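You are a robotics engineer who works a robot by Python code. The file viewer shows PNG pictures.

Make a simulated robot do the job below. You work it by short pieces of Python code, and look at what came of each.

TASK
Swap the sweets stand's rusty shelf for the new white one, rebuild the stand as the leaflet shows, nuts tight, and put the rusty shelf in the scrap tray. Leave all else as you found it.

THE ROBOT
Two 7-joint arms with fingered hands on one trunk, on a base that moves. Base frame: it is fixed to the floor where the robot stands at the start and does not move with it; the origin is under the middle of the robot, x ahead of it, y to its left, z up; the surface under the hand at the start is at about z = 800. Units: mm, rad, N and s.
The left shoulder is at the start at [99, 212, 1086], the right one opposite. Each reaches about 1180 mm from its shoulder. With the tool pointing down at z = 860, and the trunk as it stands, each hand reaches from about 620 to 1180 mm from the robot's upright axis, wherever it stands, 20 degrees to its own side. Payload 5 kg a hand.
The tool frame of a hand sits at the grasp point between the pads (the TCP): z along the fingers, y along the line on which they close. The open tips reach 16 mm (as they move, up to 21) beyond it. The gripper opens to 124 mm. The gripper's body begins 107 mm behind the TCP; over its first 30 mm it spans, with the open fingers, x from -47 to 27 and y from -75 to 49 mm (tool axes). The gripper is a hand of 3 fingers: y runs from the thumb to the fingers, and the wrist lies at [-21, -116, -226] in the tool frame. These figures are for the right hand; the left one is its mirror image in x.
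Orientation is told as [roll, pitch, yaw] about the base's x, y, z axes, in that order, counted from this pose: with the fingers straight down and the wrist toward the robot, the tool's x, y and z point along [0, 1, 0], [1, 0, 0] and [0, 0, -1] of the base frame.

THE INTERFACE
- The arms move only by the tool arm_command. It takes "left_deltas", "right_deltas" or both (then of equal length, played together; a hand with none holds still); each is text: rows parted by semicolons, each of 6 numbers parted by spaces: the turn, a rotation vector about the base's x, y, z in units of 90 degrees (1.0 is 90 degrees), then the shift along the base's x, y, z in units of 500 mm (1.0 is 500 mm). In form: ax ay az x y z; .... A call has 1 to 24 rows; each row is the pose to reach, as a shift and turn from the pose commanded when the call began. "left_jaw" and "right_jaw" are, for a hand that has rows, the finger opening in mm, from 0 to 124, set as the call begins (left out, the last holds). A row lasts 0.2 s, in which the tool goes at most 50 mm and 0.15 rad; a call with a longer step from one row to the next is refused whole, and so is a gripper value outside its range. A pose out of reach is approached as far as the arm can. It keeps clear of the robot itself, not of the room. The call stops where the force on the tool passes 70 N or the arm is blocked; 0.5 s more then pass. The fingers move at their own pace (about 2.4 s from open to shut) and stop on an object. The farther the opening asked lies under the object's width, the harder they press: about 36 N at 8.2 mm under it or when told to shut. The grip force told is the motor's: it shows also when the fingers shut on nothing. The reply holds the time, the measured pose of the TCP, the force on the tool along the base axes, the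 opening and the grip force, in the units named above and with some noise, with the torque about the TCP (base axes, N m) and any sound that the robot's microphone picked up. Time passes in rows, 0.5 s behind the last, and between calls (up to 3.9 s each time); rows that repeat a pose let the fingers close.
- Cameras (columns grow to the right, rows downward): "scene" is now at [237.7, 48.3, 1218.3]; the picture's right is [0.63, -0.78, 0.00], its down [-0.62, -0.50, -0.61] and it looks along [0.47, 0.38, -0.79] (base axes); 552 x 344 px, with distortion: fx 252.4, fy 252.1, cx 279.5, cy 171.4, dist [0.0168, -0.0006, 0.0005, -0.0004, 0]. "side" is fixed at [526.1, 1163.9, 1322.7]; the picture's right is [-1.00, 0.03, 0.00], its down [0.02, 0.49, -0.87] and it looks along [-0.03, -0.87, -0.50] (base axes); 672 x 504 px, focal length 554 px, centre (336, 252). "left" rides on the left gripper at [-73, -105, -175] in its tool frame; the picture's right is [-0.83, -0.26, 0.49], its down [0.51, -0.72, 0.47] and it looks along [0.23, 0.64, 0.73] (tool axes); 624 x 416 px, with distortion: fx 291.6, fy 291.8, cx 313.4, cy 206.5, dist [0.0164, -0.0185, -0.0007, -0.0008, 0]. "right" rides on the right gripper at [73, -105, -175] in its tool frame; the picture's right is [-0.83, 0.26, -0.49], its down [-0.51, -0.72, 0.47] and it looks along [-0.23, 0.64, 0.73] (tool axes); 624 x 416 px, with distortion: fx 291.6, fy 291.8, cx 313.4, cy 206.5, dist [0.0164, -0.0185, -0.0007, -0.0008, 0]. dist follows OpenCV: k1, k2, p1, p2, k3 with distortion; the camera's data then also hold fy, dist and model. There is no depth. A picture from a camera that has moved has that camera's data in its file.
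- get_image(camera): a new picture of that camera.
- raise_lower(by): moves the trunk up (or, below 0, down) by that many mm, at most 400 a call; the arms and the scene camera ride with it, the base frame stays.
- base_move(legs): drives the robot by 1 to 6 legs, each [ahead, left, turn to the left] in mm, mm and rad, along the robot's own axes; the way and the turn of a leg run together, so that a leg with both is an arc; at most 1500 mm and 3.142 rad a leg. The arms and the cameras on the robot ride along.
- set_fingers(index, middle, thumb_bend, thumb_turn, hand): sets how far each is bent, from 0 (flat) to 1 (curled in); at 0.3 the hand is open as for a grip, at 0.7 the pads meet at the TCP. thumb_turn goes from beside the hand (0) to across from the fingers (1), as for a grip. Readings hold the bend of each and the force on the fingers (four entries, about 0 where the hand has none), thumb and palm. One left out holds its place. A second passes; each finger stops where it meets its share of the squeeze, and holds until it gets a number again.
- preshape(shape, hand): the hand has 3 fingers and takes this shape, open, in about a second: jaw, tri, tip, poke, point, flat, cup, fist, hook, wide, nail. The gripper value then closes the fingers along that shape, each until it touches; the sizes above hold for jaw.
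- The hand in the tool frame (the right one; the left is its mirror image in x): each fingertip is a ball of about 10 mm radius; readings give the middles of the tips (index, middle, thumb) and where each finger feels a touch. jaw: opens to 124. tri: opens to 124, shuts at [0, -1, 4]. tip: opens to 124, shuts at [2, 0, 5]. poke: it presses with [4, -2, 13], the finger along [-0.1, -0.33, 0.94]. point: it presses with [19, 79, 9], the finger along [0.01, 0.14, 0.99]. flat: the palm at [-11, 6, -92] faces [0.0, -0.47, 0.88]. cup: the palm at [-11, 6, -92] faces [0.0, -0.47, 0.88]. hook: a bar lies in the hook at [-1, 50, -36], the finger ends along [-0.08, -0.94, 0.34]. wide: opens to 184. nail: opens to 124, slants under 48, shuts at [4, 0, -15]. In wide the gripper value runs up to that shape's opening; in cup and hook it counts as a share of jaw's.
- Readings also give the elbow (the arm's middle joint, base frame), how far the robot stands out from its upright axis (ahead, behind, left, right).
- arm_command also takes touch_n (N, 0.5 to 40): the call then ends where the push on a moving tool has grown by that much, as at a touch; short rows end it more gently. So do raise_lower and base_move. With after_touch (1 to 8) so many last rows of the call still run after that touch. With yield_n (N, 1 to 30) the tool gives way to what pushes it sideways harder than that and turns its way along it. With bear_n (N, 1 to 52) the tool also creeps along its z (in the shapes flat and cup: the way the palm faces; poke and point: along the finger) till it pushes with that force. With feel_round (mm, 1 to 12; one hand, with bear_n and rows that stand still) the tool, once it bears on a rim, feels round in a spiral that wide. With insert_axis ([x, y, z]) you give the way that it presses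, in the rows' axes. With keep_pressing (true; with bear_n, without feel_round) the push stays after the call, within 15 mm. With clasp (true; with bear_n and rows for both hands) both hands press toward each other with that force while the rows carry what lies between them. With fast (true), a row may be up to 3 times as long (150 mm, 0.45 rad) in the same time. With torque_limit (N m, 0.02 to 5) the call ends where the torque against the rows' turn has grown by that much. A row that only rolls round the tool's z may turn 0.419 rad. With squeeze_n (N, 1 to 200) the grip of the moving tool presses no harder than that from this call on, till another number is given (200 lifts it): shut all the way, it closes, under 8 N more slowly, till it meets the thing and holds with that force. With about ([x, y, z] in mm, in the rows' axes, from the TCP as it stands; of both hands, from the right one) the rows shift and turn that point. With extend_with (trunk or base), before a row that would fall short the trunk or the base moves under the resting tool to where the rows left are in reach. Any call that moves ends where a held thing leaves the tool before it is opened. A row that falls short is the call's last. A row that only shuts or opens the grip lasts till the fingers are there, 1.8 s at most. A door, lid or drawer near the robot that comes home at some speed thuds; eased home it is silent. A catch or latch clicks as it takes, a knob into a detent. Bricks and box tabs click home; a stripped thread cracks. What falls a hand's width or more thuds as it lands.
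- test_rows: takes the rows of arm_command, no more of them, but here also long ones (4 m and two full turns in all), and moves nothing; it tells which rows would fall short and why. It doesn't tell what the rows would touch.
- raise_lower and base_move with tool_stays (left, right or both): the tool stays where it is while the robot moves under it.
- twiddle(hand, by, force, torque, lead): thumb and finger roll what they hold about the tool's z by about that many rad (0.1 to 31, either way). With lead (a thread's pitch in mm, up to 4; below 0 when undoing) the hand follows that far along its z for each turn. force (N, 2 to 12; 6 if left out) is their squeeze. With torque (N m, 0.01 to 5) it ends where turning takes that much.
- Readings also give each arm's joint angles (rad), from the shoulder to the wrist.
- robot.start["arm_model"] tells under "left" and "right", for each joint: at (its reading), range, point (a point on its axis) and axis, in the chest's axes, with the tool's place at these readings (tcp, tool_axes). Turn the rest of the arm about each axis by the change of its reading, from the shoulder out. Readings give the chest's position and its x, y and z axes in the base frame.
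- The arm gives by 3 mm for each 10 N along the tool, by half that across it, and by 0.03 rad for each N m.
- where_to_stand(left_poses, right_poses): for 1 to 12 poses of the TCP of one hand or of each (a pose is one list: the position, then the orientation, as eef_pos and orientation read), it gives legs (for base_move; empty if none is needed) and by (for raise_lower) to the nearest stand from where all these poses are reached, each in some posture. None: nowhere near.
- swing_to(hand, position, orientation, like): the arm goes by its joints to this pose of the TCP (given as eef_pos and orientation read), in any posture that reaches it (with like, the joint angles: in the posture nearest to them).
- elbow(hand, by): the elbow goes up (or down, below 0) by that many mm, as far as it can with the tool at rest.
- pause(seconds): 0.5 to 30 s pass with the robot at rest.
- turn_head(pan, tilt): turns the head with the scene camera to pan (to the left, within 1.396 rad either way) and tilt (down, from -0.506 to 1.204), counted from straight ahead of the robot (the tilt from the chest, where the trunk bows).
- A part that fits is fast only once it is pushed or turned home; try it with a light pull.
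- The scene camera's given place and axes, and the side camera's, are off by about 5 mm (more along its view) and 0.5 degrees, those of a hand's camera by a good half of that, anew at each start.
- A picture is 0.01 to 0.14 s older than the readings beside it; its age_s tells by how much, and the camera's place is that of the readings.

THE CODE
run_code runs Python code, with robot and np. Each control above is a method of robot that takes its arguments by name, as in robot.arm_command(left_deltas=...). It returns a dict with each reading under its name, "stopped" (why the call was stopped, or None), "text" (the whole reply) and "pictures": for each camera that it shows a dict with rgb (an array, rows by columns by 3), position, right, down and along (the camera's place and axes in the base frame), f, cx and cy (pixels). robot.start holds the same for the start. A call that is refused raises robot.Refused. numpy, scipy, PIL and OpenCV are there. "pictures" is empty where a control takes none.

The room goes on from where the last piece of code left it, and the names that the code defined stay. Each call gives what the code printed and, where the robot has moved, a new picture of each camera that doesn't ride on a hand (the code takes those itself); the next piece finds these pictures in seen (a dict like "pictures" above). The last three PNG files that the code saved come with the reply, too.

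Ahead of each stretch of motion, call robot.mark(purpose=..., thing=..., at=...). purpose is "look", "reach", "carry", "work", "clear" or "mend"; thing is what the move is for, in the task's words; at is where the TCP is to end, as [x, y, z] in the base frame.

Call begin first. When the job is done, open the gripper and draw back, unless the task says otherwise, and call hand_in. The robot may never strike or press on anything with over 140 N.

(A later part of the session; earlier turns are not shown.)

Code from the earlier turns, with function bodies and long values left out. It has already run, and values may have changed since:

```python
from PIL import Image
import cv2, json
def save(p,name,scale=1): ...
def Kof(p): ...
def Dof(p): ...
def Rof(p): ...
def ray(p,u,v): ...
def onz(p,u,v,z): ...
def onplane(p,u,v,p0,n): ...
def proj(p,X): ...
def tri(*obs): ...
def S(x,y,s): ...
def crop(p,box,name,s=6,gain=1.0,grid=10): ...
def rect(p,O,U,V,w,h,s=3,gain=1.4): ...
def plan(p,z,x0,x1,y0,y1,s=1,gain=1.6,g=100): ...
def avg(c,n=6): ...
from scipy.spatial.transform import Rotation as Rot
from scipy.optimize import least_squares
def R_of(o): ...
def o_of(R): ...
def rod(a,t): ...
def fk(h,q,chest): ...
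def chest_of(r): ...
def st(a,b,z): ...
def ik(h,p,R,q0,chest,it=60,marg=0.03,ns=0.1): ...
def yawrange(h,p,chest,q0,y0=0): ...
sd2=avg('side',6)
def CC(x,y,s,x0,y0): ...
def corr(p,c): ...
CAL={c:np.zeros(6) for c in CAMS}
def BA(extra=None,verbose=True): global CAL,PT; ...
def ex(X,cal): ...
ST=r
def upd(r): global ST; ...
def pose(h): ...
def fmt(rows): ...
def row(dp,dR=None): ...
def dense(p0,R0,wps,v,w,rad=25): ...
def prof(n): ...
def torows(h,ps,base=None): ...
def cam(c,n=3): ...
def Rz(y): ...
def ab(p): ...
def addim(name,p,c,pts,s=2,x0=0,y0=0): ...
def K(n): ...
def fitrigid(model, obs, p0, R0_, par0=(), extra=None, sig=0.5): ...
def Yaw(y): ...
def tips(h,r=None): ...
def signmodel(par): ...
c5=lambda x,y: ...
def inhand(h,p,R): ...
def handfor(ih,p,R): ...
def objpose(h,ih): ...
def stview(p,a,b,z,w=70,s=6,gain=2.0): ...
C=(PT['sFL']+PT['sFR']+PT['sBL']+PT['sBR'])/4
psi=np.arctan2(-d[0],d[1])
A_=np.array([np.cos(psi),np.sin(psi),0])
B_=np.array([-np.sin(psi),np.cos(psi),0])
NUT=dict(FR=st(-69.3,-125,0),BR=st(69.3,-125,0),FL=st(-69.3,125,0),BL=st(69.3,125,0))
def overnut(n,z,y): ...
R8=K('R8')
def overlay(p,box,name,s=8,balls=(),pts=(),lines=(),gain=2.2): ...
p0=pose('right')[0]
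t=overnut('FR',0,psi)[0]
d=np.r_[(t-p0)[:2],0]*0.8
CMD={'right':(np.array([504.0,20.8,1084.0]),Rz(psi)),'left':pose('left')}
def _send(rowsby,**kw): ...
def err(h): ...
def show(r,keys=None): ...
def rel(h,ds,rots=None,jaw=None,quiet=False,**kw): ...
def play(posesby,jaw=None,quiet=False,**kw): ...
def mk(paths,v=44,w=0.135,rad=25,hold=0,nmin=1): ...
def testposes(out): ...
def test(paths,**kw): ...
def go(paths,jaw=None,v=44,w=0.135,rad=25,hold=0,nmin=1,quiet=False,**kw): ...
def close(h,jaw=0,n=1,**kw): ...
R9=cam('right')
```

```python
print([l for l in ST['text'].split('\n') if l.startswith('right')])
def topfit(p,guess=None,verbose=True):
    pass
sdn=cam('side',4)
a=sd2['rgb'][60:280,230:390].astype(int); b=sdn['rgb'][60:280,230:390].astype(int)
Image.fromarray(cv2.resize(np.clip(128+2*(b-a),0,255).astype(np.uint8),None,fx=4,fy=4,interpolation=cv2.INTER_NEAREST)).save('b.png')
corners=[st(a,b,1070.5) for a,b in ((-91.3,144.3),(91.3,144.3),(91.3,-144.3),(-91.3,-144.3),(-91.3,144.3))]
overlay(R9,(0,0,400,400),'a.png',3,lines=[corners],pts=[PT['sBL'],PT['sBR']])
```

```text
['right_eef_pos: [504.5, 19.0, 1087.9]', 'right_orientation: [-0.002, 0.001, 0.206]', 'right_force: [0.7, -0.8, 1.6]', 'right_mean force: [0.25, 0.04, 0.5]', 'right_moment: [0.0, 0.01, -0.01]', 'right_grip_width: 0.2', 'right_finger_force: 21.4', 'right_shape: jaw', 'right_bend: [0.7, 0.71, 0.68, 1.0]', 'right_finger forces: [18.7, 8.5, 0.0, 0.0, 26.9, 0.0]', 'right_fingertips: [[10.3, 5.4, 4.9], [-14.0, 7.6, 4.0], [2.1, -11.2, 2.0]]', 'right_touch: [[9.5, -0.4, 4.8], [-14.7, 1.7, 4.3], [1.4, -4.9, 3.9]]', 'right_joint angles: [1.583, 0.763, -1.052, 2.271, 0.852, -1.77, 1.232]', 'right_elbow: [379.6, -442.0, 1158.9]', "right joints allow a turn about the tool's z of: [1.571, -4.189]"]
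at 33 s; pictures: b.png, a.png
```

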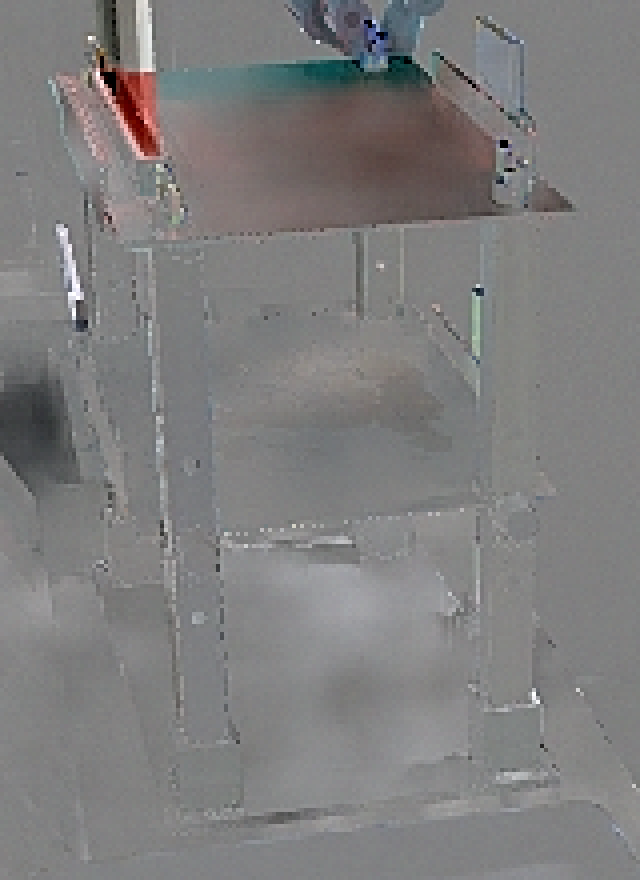

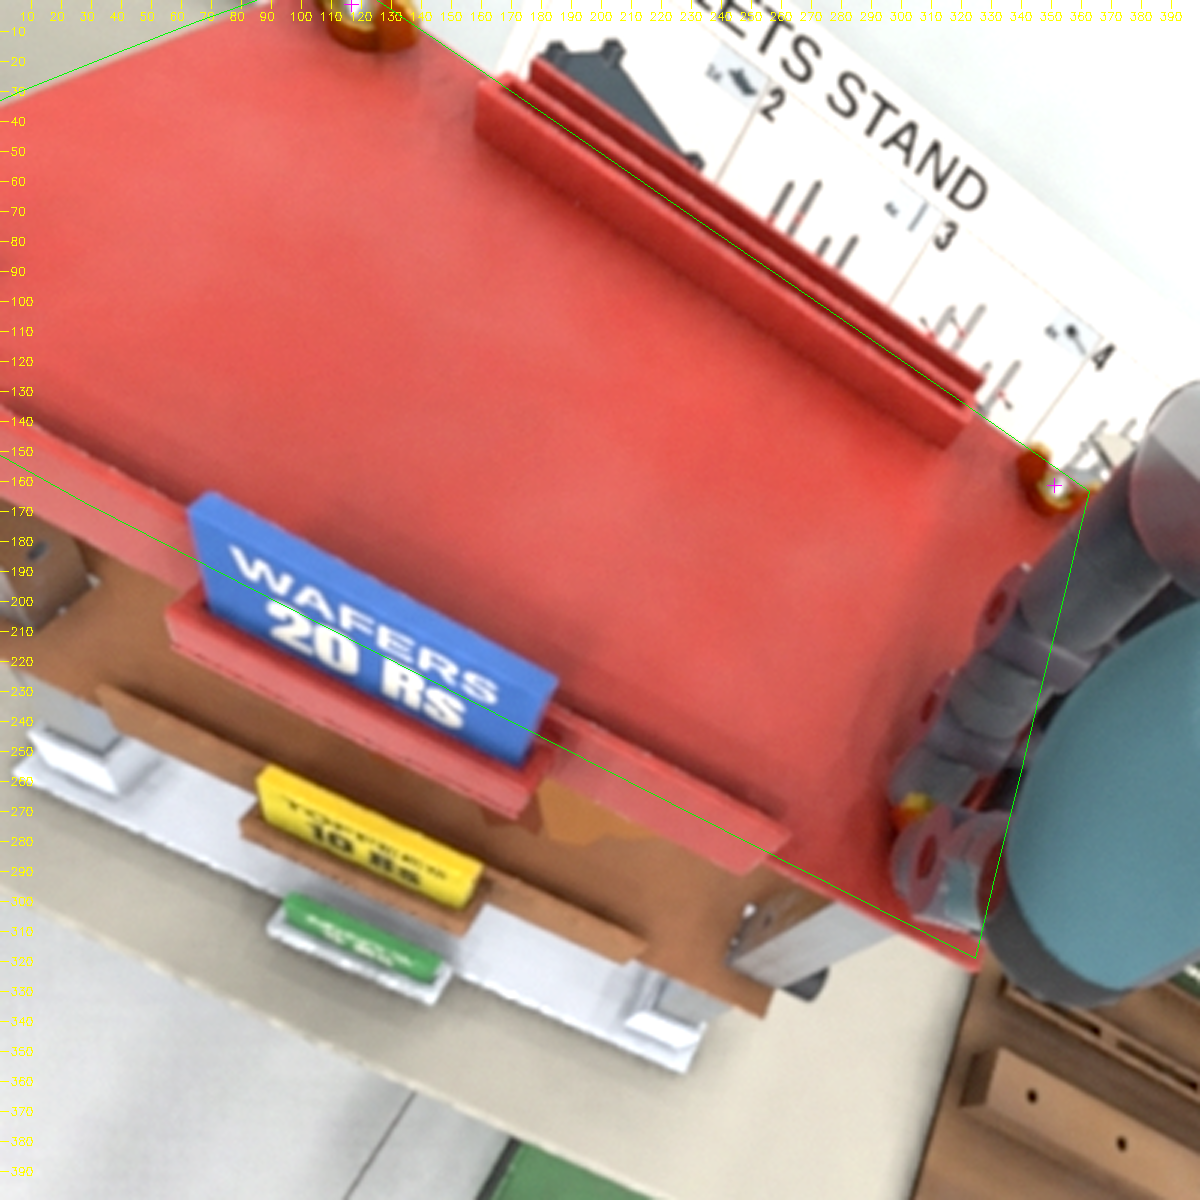

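```python
AX=np.array([-2.5,-2.0,0])
def turn(h,ang,step=0.14,dz=0,ax=None,axis_w=None,hold=0,**kw):
    p,R=CMD[h]; c=p+R@(AX if ax is None else ax) if axis_w is None else np.r_[axis_w[:2],p[2]]
    n=max(1,int(np.ceil(abs(ang)/step))); ps=[]
    for t in np.arange(1,n+1)/n:
        Y=Yaw(ang*t); ps.append((c+Y@(p-c)+[0,0,dz*t],Y@R))
    return play({h:ps+[ps[-1]]*hold},**kw)
def touchinfo(h): print(ST[h+'_fingertips'],ST.get(h+'_touch'),ST[h+'_finger forces'])
robot.mark(purpose='work',thing='front right wing nut',at=list(pose('right')[0]))
r=turn('right',0.8,0.08,torque_limit=0.25); touchinfo('right')
R9=cam('right'); overlay(R9,(0,0,400,400),'a.png',3,lines=[corners],pts=[PT['sBL'],PT['sBR']])
```

```text
t 35.9 stopped: None
right pos [501.3, 20.8, 1088.4] ori [0.0, -0.001, 1.007] err [-0.6  0.4 -0.6] [ 0.001 -0.001 -0.001] F [0.2, 0.9, 1.9] M [0.07, 0.02, -0.06] w 0.2 gf 29.9 q [1.557, 0.892, -0.993, 2.176, 1.25, -1.314, 0.377]
[[10.2, 4.1, 5.4], [-16.1, 5.8, 3.9], [-1.5, -9.2, 1.8]] [[9.8, -0.8, 5.1], [-14.4, 0.2, 6.5], [0.9, -4.6, 3.6]] [18.1, 7.8, 0.0, 0.1, 26.5, 0.0]
at 36 s; pictures: scene, side, a.png
```

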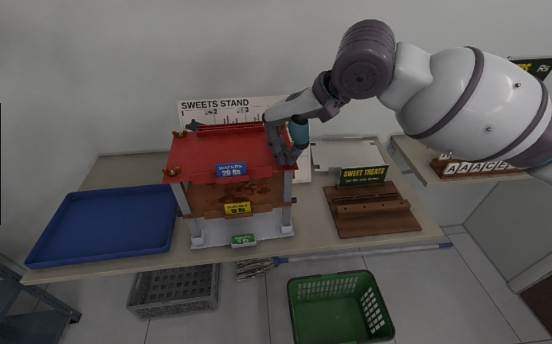

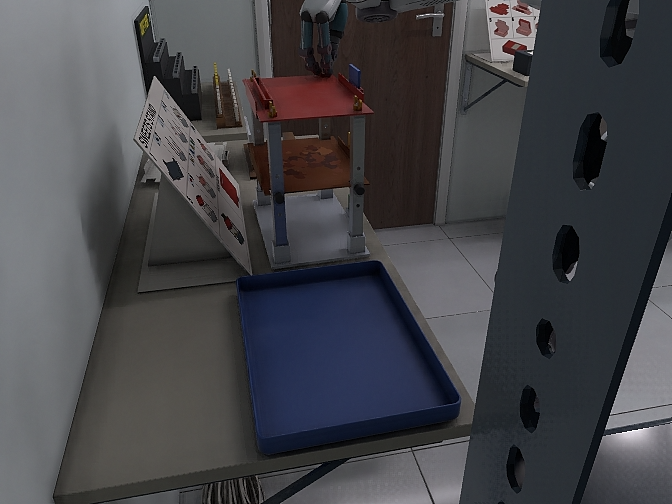

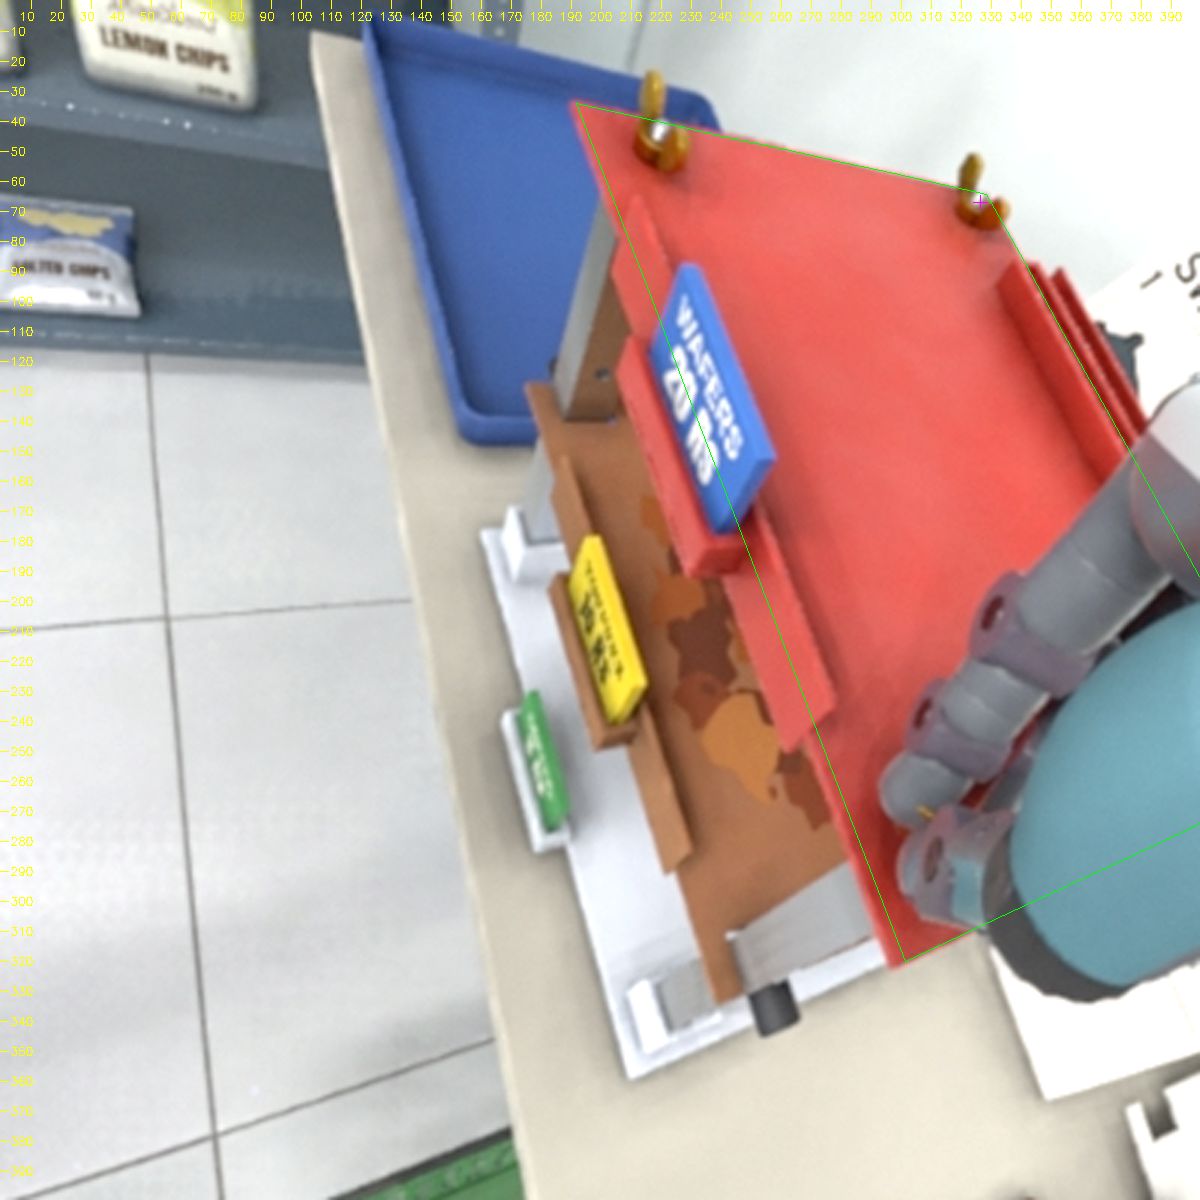

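```python
R10=R9
p,R=CMD['right']; c=p+R@AX
testposes({'right':[(c+Yaw(t)@(p-c),Yaw(t)@R) for t in np.linspace(0.15,2.8,19)]})
r=turn('right',2.35,0.145,dz=0.6,torque_limit=0.3); touchinfo('right'); print(r['right_elbow'])
R11=cam('right'); overlay(R11,(0,0,624,416),'a.png',2,lines=[corners],pts=[PT['sBL'],PT['sBR']])
```

```text
['every row is in reach']
t 39.8 stopped: None
right pos [501.0, 13.5, 1090.1] ori [-0.001, 0.003, -2.931] err [-0.5 -1.   0.5] [ 0.002 -0.003 -0.005] F [0.9, -3.2, 5.3] M [0.1, -0.16, -0.07] w 0.2 gf 29.9 q [1.908, 0.569, -1.414, 1.63, 2.124, -1.983, -1.936]
[[9.1, 1.7, 4.3], [-15.0, 5.7, 4.7], [-4.3, -8.0, 1.5]] [[9.5, -3.0, 3.6], [-16.1, -0.5, 4.7], [-3.0, -8.1, 10.0]] [14.6, 9.3, 0.0, 0.1, 34.7, 0.0]
[439.4, -347.4, 1261.3]
at 40 s; pictures: scene, side, a.png
```

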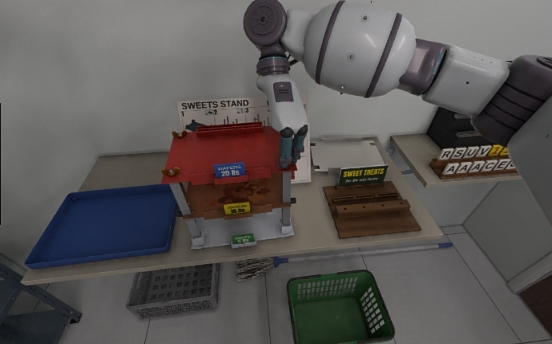

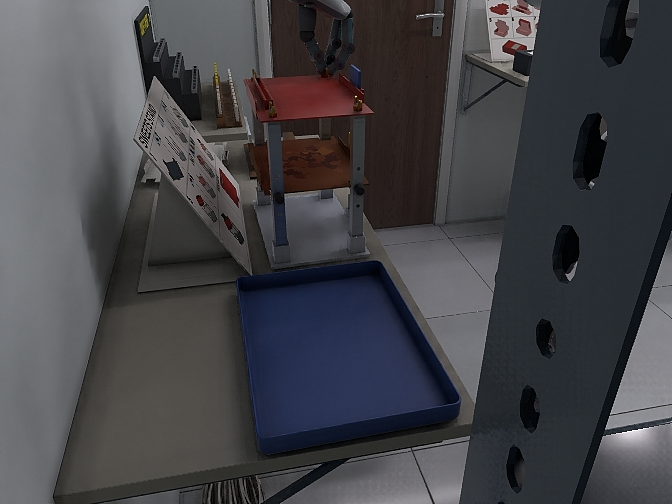

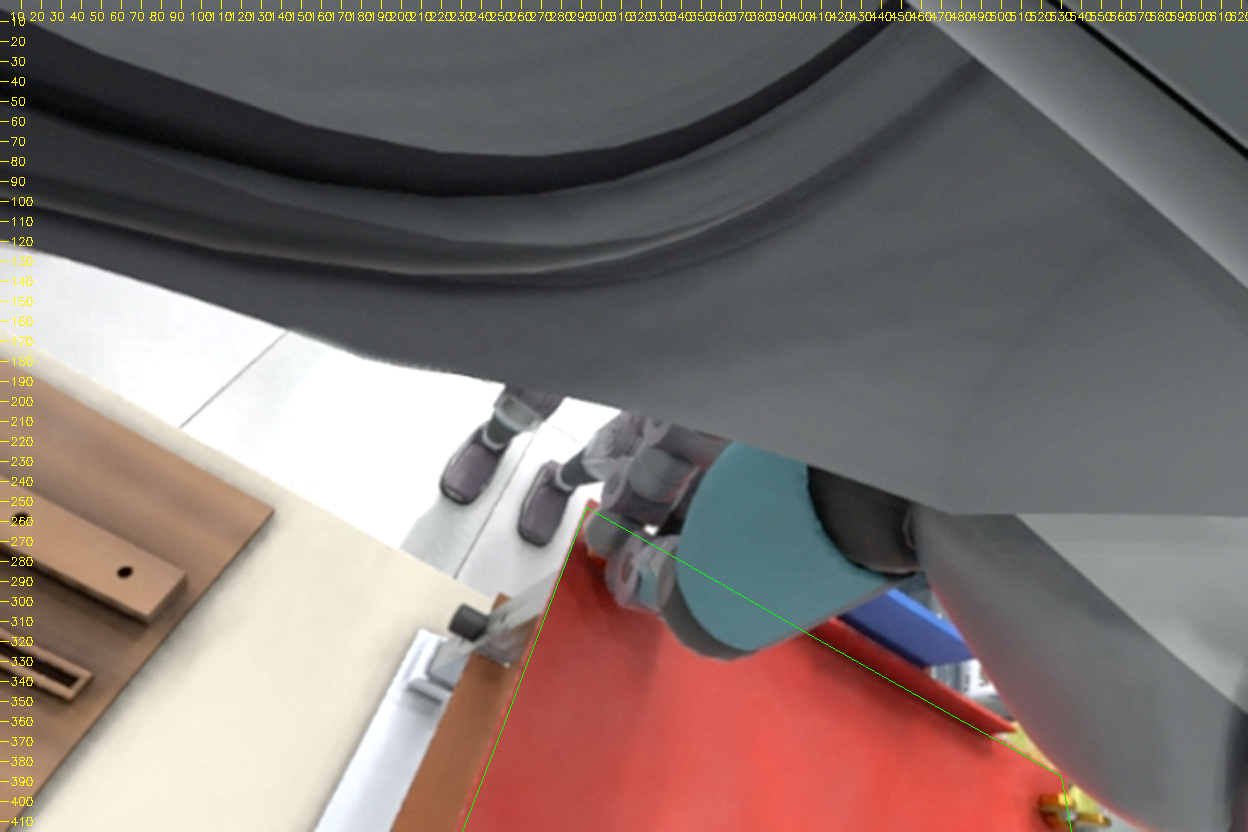

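```python
r=rel('right',[[0,0,0],[0,0,1]],jaw=26,quiet=True)
p,R=CMD['right']; y0=psi+3.15
ps=[(p+[0,0,8],R),(p+[0,0,17],Yaw(-.05)@R)]
tp,tR=overnut('FR',1110,psi); n=22
for t in np.arange(1,n+1)/n:
    ps.append(((p+[0,0,20])*(1-t)+tp*t,Rz(y0-.05+(psi-y0+.05)*t)))
r=play({'right':ps},jaw={'right':36})
R12=cam('right',4); overlay(R12,(270,240,350,320),'a.png',10,tips('right'),[PT['sFR']],lines=[corners])
overlay(cam('side'),(300,50,350,90),'b.png',16,pts=[PT['sFR']],gain=1.6)
overlay(R8,(270,240,350,320),'c.png',10,pts=[PT['sFR']],lines=[corners])
```

```text
t 47.8 stopped: None
right pos [508.4, 19.0, 1107.8] ori [0.004, 0.001, 0.201] err [ 0.7 -0.6 -2.2] [ 0.004  0.002 -0.007] F [-0.3, 0.2, 0.2] M [-0.01, -0.01, 0.01] w 35.4 gf 0.0 q [2.183, 0.846, -1.681, 2.26, 1.066, -1.426, 1.47]
at 48 s; pictures: scene, side, a.png, b.png, c.png
```

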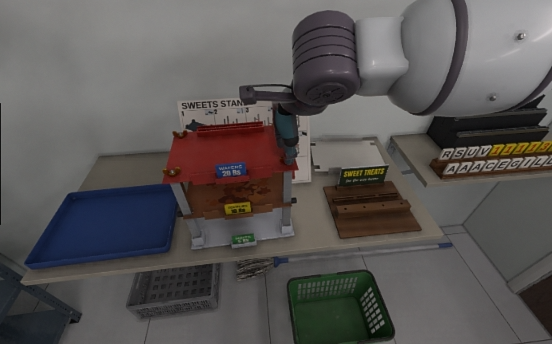

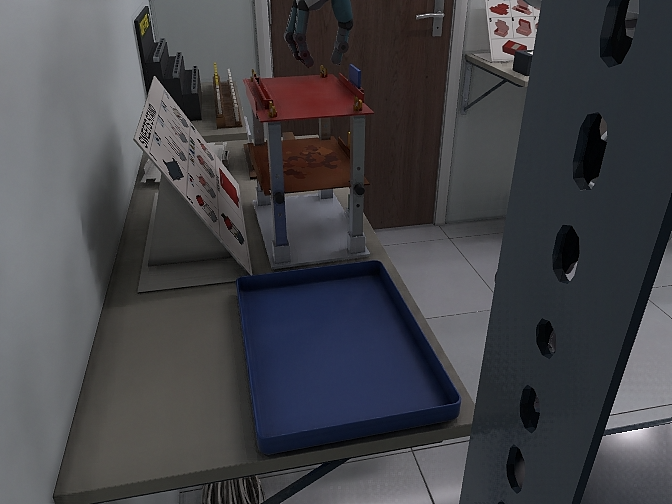

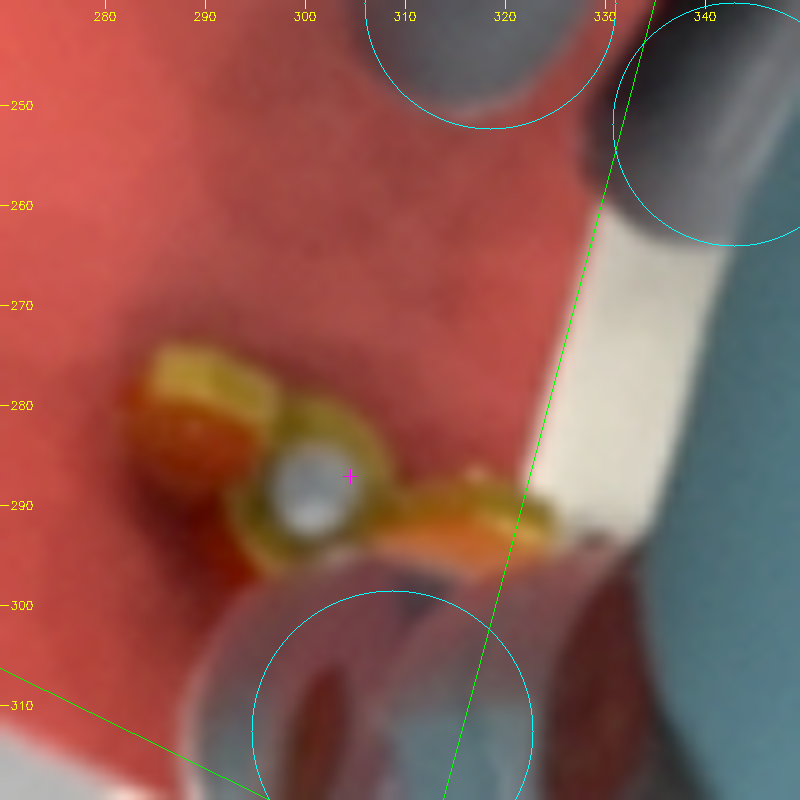

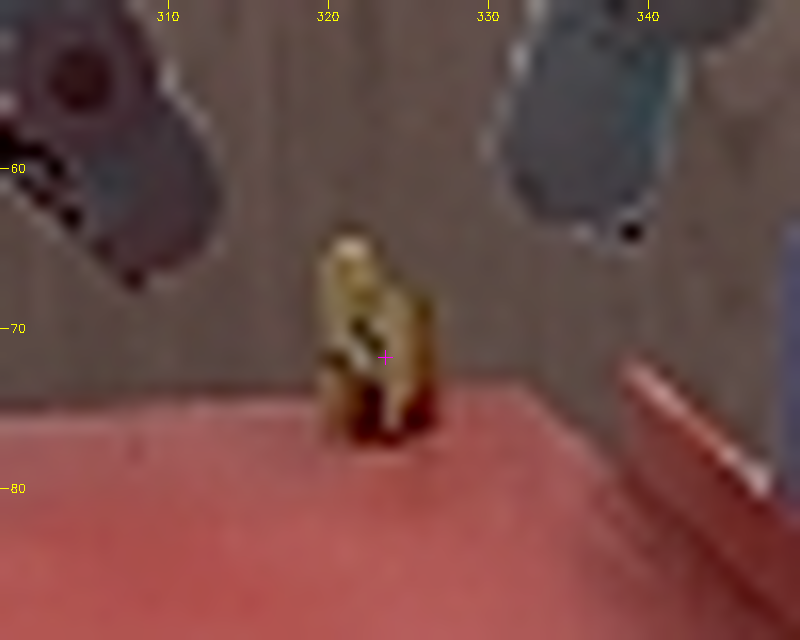

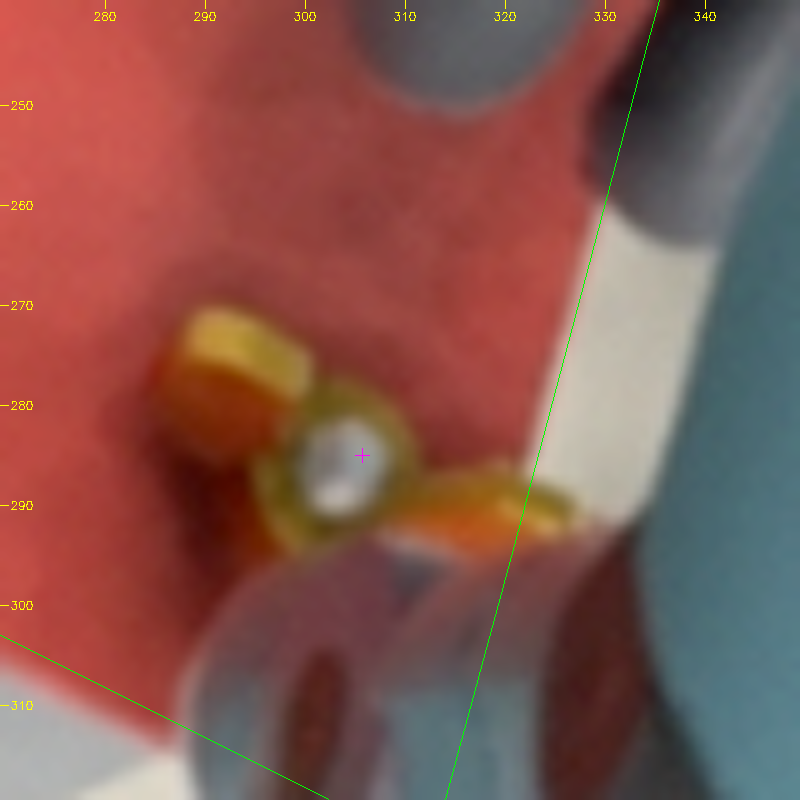

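```python
print(ab(onz(R12,301.2,288.2,1080)),ab(onz(R8,304,286.2,1080)))
r=rel('right',[[0,0,4]+8*A_,[0,0,8]+14*A_],quiet=True)
r=upd(robot.preshape(shape='poke',hand='right')); show(r,['right']); touchinfo('right'); print(r['right_bend'])
R13=cam('right',3); overlay(R13,(240,180,400,340),'a.png',5,tips('right'),[PT['sFR']],lines=[corners])
overlay(cam('side'),(270,0,380,90),'b.png',9,tips('right'),pts=[PT['sFR']],gain=1.6)
```

```text
[ -71.4 -122.5 1080. ] [ -70.9 -123.9 1080. ]
t 50.2 stopped: None
right pos [522.3, 21.2, 1117.5] ori [0.001, 0.002, 0.203] err [ 0.9 -1.3 -0.5] [ 0.001  0.002 -0.005] F [-0.3, -0.5, 0.1] M [0.03, -0.03, 0.02] w 0.2 gf 0.1 q [2.187, 0.838, -1.67, 2.222, 1.084, -1.419, 1.433]
[[3.6, 5.0, 4.5], [-13.2, -4.3, -51.1], [16.8, -1.9, -42.7]] None [0.1, 0.1, 0.1, 0.0, 0.0, 0.0]
[0.69, 0.9, 1.0, 0.9]
at 50 s; pictures: scene, side, a.png, b.png
```

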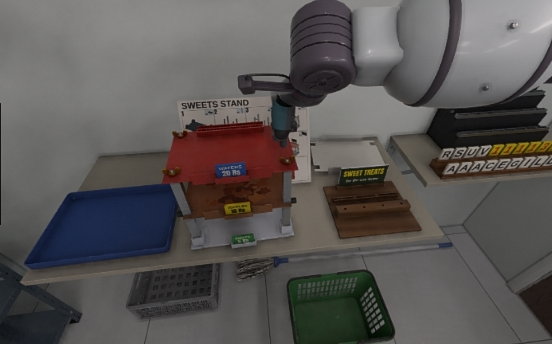

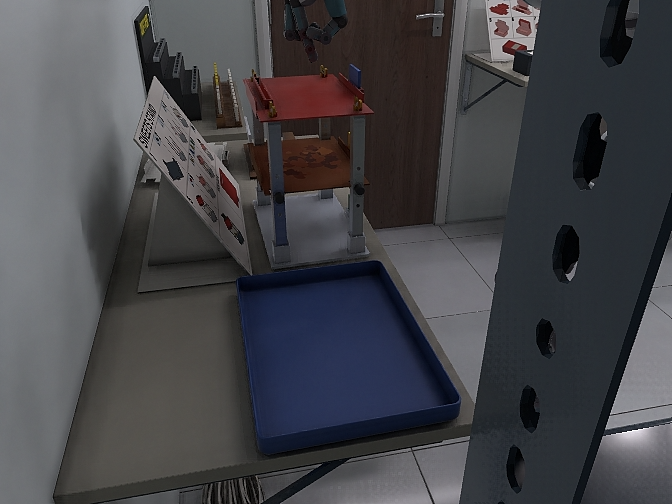

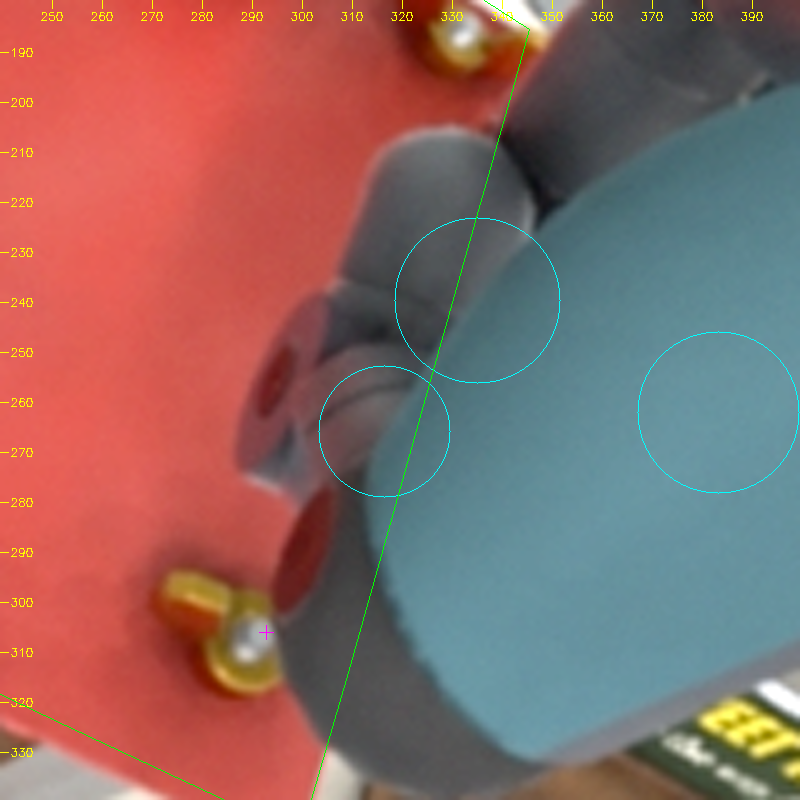

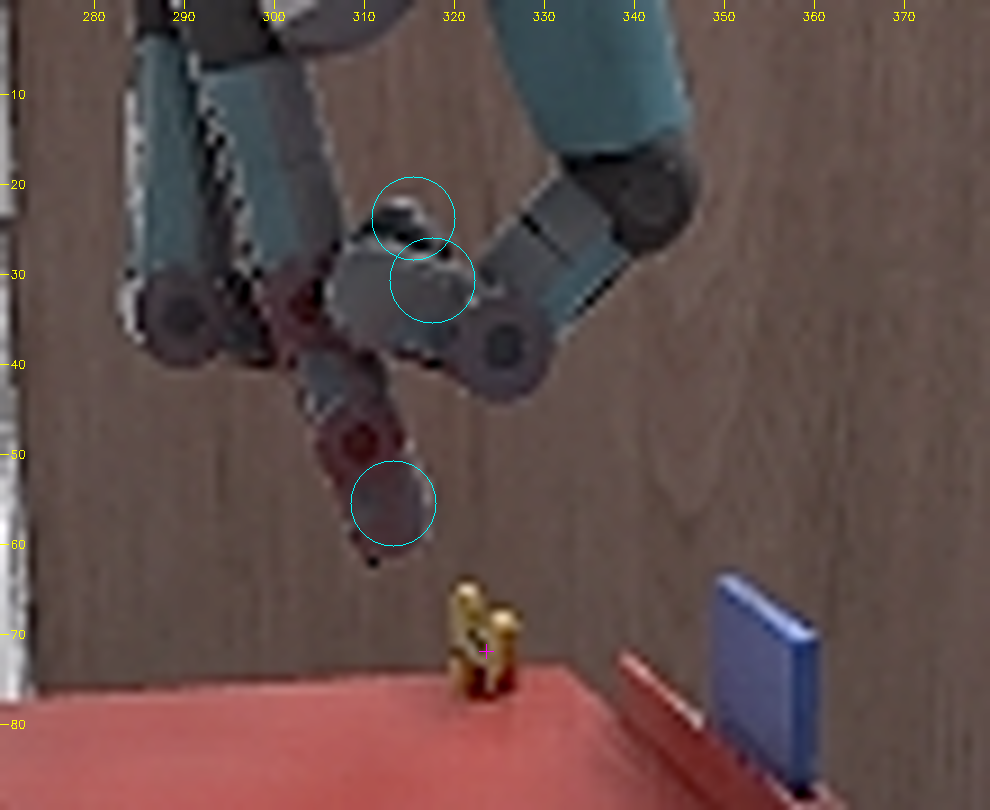

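```python
TIP=np.array([3.6,6.3,0])
NUT['FR']=st(-71.5,-124.3,0)
def circ(c,th0,dth,z0,z1,R,rho=18,n_per=12,tip=None):
    n=max(1,int(round(abs(dth)/(2*np.pi)*n_per))); off=R@(TIP if tip is None else tip); off[2]=0
    return [(np.r_[c[:2],0]+rho*np.array([np.cos(th0+dth*t),np.sin(th0+dth*t),0])-off+[0,0,z0+(z1-z0)*t],R) for t in np.arange(0,n+1)/n]
R_=Rz(psi)
ps=circ(NUT['FR'],psi,2*np.pi,1091,1091.5,R_)
p0=CMD['right'][0]
ps=[(np.r_[ps[0][0][:2],1108],R_),(np.r_[ps[0][0][:2],1098],R_)]+ps
r=play({'right':ps},touch_n=10); touchinfo('right')
R13=cam('right',3); overlay(R13,(240,220,360,340),'a.png',7,tips('right'),[NUT['FR']+[0,0,1080]],lines=[corners])
overlay(cam('side'),(290,40,360,90),'b.png',12,tips('right'),pts=[PT['sFR']],gain=1.6)
```

```text
t 56.4 stopped: None
right pos [518.0, 14.3, 1091.5] ori [0.001, 0.004, 0.203] err [ 1.9 -1.6  0. ] [ 0.     0.004 -0.005] F [0.8, -2.4, 0.3] M [-0.01, 0.0, -0.01] w 0.2 gf 0.1 q [2.162, 0.853, -1.695, 2.244, 1.037, -1.405, 1.454]
[[4.2, 6.0, 5.8], [-12.8, -3.4, -57.0], [8.4, -2.9, -50.1]] [[11.1, 1.7, 4.2], None, None] [1.9, 0.0, 0.0, 0.1, 0.1, 0.0]
at 56 s; pictures: scene, side, a.png, b.png
```

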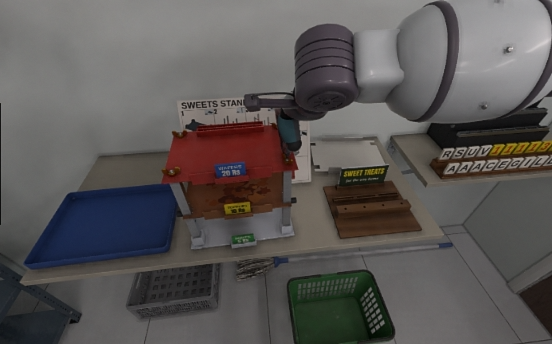

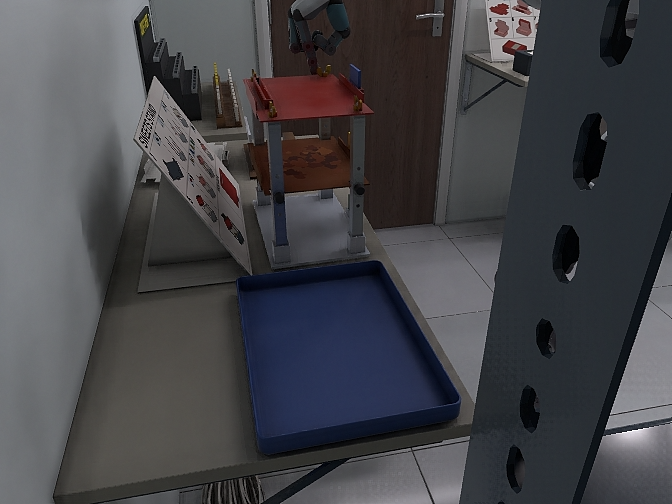

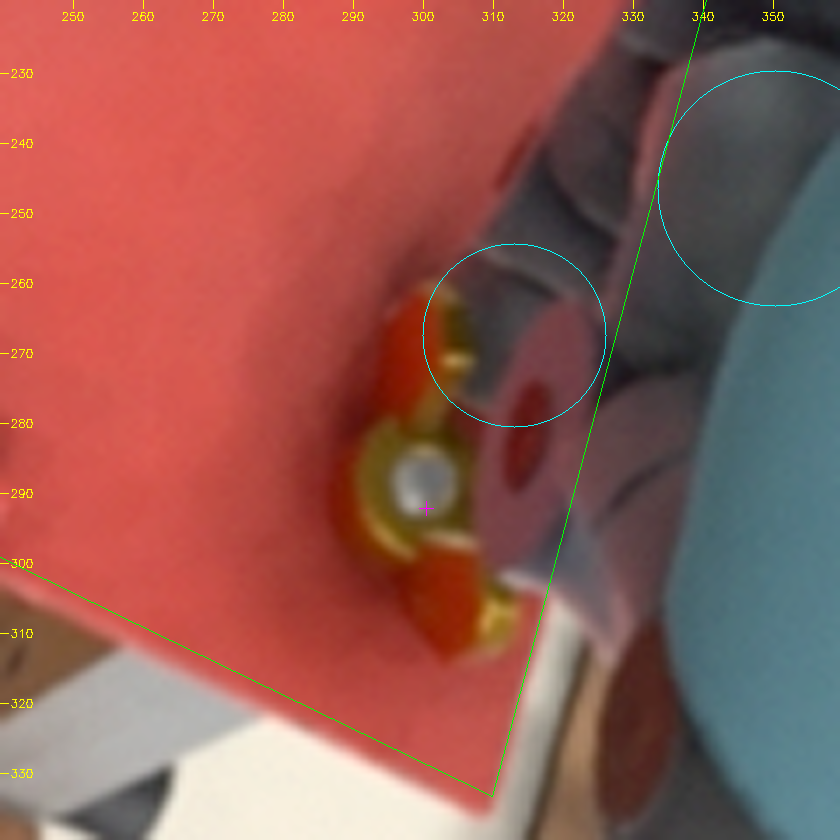

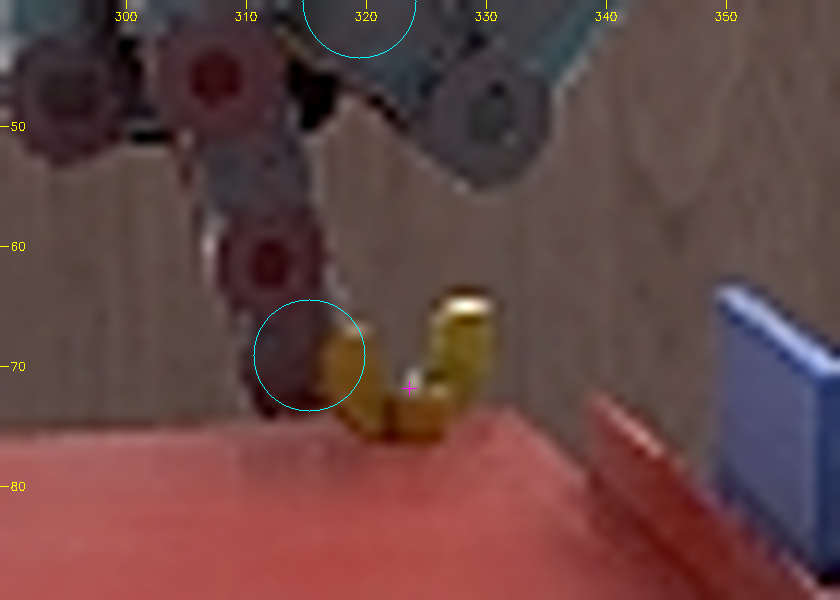

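```python
NUT['FR']=st(-70,-124.3,0)
ps=circ(NUT['FR'],psi,4*np.pi,1091.5,1093,R_,rho=17.5)[1:]
r=play({'right':ps}); touchinfo('right')
R14=cam('right',4); overlay(R14,(240,220,360,340),'a.png',7,tips('right'),[NUT['FR']+[0,0,1080]],lines=[corners])
overlay(cam('side'),(290,40,360,90),'b.png',12,tips('right'),pts=[PT['sFR']],gain=1.6)
```

```text
t 61.7 stopped: None
right pos [517.3, 16.5, 1092.0] ori [0.001, 0.004, 0.203] err [ 0.2  0.4 -1. ] [ 0.     0.004 -0.005] F [-0.1, 0.7, -0.4] M [0.0, -0.02, -0.01] w 0.2 gf 0.0 q [2.154, 0.848, -1.7, 2.241, 1.031, -1.401, 1.459]
[[5.2, 0.3, 3.8], [-12.8, -3.4, -57.0], [7.3, -3.7, -50.4]] None [0.1, 0.0, 0.0, 0.0, 0.0, 0.1]
at 62 s; pictures: scene, side, a.png, b.png
```

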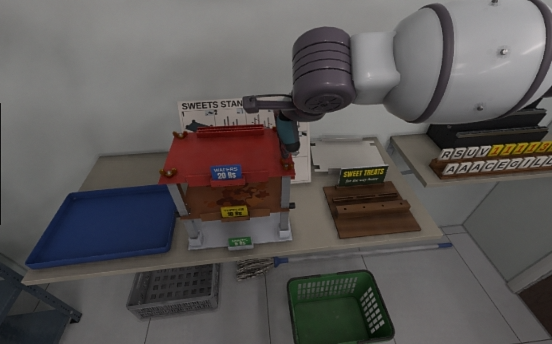

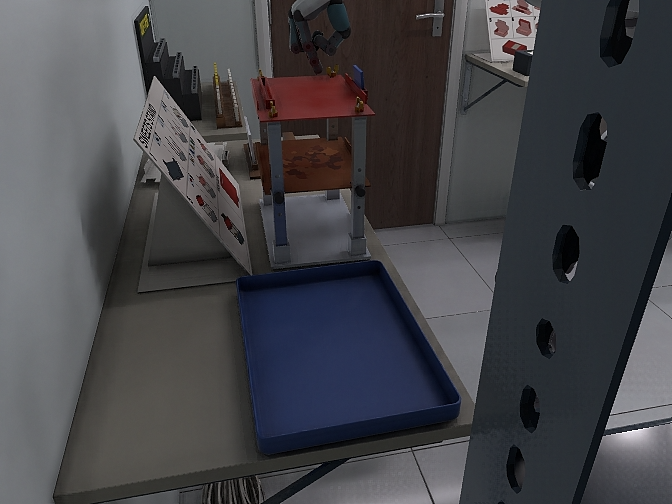

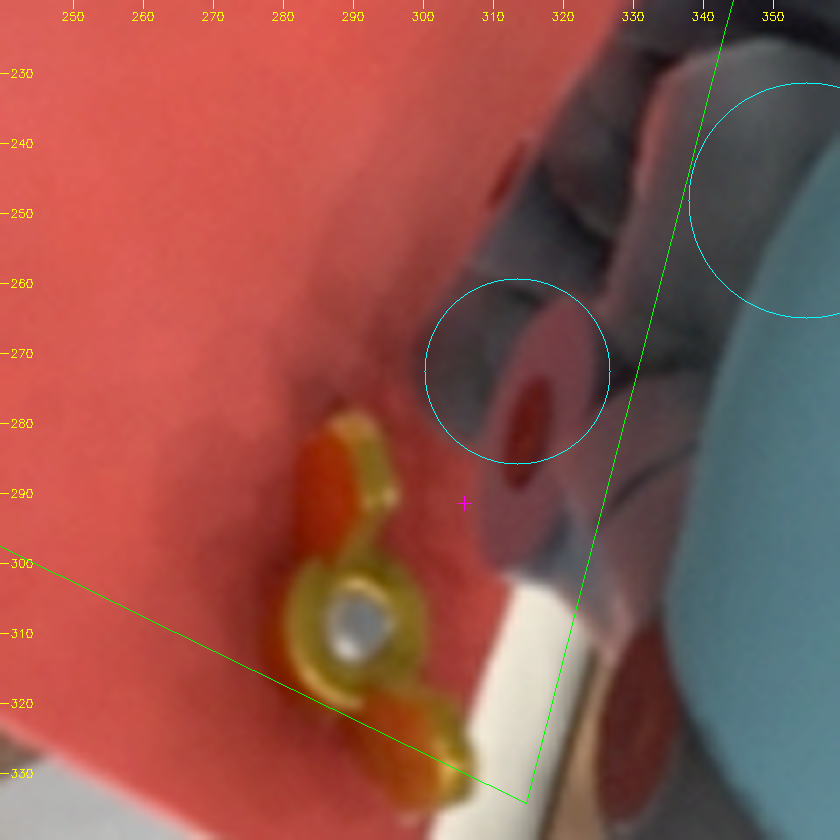

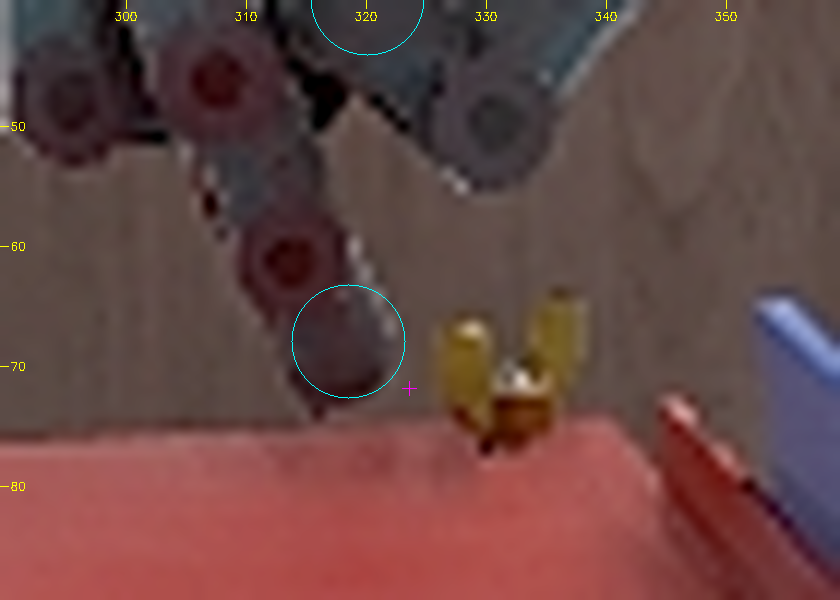

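```python
from scipy import ndimage as ndi
def redness(rgb):
    f=rgb.astype(np.float32)+3; s=f.sum(-1); return (f[...,0]-f[...,1]-2.0*np.abs(f[...,1]-f[...,2]))/s
def frame(x):
    c=np.array([x[0],x[1],0]); a=np.array([np.cos(x[2]),np.sin(x[2]),0]); b=np.array([-a[1],a[0],0]); return c,a,b
def topfit(cams,x0,ztop=1070.5,search=(14,5,3),draw=None):
    x=np.array(x0,float); E=[]
    for a0,b0,a1,b1,n in ((-91.3,-142,-91.3,-92,(-1,0)),(-91.3,92,-91.3,142,(-1,0)),(91.3,-142,91.3,-92,(1,0)),(91.3,92,91.3,142,(1,0)),(-89,144.3,89,144.3,(0,1)),(-89,-144.3,89,-144.3,(0,-1))):
        for t in np.linspace(0,1,10 if n[0] else 24): E.append((a0+(a1-a0)*t,b0+(b1-b0)*t,)+n)
    E=np.array(E)
    def pts(x,p,off=0):
        c,a,b=frame(x); N=E[:,2:3]*a+E[:,3:4]*b; X=c+E[:,0:1]*a+E[:,1:2]*b+[0,0,ztop]
        X[:,2]-=3*(((p['position']-X)*N).sum(1)>0); return X+off*N,N
    for S_ in search:
        M=[]
        for p in cams:
            red=redness(p['rgb']); X,N=pts(x,p); offs=np.arange(-S_-3,S_+3.01,.25)
            uv=proj(p,(X[:,None]+offs[None,:,None]*N[:,None]).reshape(-1,3)).reshape(len(X),-1,2)
            v=ndi.map_coordinates(red,[uv[...,1],uv[...,0]],order=1,cval=np.nan); cc=(X-p['position'])@Rof(p).T
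            for i in range(len(X)):
                if np.isnan(v[i]).any() or cc[i,2]<50 or np.hypot(*cc[i,:2])>1.4*cc[i,2]: continue
                w=12; g=np.array([v[i,k-w:k].mean()-v[i,k:k+w].mean() for k in range(w,len(offs)-w)]); k=g.argmax()+w
                hi_,lo_=v[i,k-w:k-w+4].mean(),v[i,k+w-4:k+w].mean()
                if hi_>0.2 and lo_<0.07:
                    seg=np.clip((v[i,k-w:k+w]-lo_)/(hi_-lo_),0,1); o=offs[k-w]+seg.sum()*.25-.125
                    mmpp=.25/np.linalg.norm(uv[i,k]-uv[i,k-1]); M.append((p,i,X[i]+o*N[i],mmpp))
        def f(x):
            c,a,b=frame(x); return np.array([(((q-c)@a-E[i,0])*E[i,2]+((q-c)@b-E[i,1])*E[i,3])/(.6*m+.3) for p,i,q,m in M])
        s=least_squares(f,x,loss='cauchy',x_scale=[1,1,.01]); x=s.x
    print('top fit',x[:2].round(1),np.degrees(x[2]).round(2),'n',len(M),'med res',np.median(np.abs(s.fun)).round(2),'sd',(np.sqrt(np.diag(np.linalg.pinv(s.jac.T@s.jac)))*[1,1,57]).round(2))
    return x
def setstand(x):
    global C,A_,B_,psi,corners
    C,A_,B_=frame(x); psi=x[2]; corners=[st(a,b,1070.5) for a,b in ((-91.3,144.3),(91.3,144.3),(91.3,-144.3),(-91.3,-144.3),(-91.3,144.3))]
X_ORIG=np.array([C[0],C[1],psi])
for nm in ('R3','R5','R8','L0','L2','L3','s3'): print(nm,end=' '); topfit([K(nm)],X_ORIG)
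sN=cam('scene',4); LN=cam('left',4); sdN=cam('side',4)
x=topfit([R14,LN,sN],[538,156,np.radians(8.5)])
for p in (R14,LN,sN,sdN): topfit([p],x)
setstand(x)
overlay(R14,(0,0,420,416),'a.png',3,lines=[corners]); overlay(LN,(400,0,624,300),'b.png',3,lines=[corners])
```

```text
R3 top fit [548.5 152.9] 12.0 n 28 med res 0.19 sd [0.64 0.26 0.26]
R5 top fit [547.9 152.7] 11.52 n 38 med res 0.37 sd [0.3  0.21 0.13]
R8 top fit [547.6 154.4] 11.61 n 38 med res 0.24 sd [0.28 0.21 0.14]
L0 top fit [548.2 153.8] 11.72 n 41 med res 0.34 sd [0.5  0.22 0.19]
L2 top fit [547.7 152.6] 11.81 n 56 med res 0.38 sd [0.26 0.25 0.12]
L3 top fit [550.3 152.5] 11.72 n 34 med res 0.43 sd [0.44 0.4  0.2 ]
s3 top fit [548.5 152.4] 11.82 n 43 med res 0.63 sd [1.12 0.53 0.45]
top fit [540.3 156.2] 8.33 n 103 med res 0.4 sd [0.22 0.23 0.1 ]
top fit [540.1 157.8] 8.28 n 33 med res 0.3 sd [0.31 0.33 0.16]
top fit [540.3 156.3] 8.41 n 39 med res 0.36 sd [0.37 0.36 0.17]
top fit [540.2 155.6] 8.13 n 33 med res 0.33 sd [0.92 0.44 0.36]
top fit [544.7 157.4] 9.65 n 11 med res 0.21 sd [2.81 2.41 1.33]
at 62 s; pictures: a.png, b.png
```

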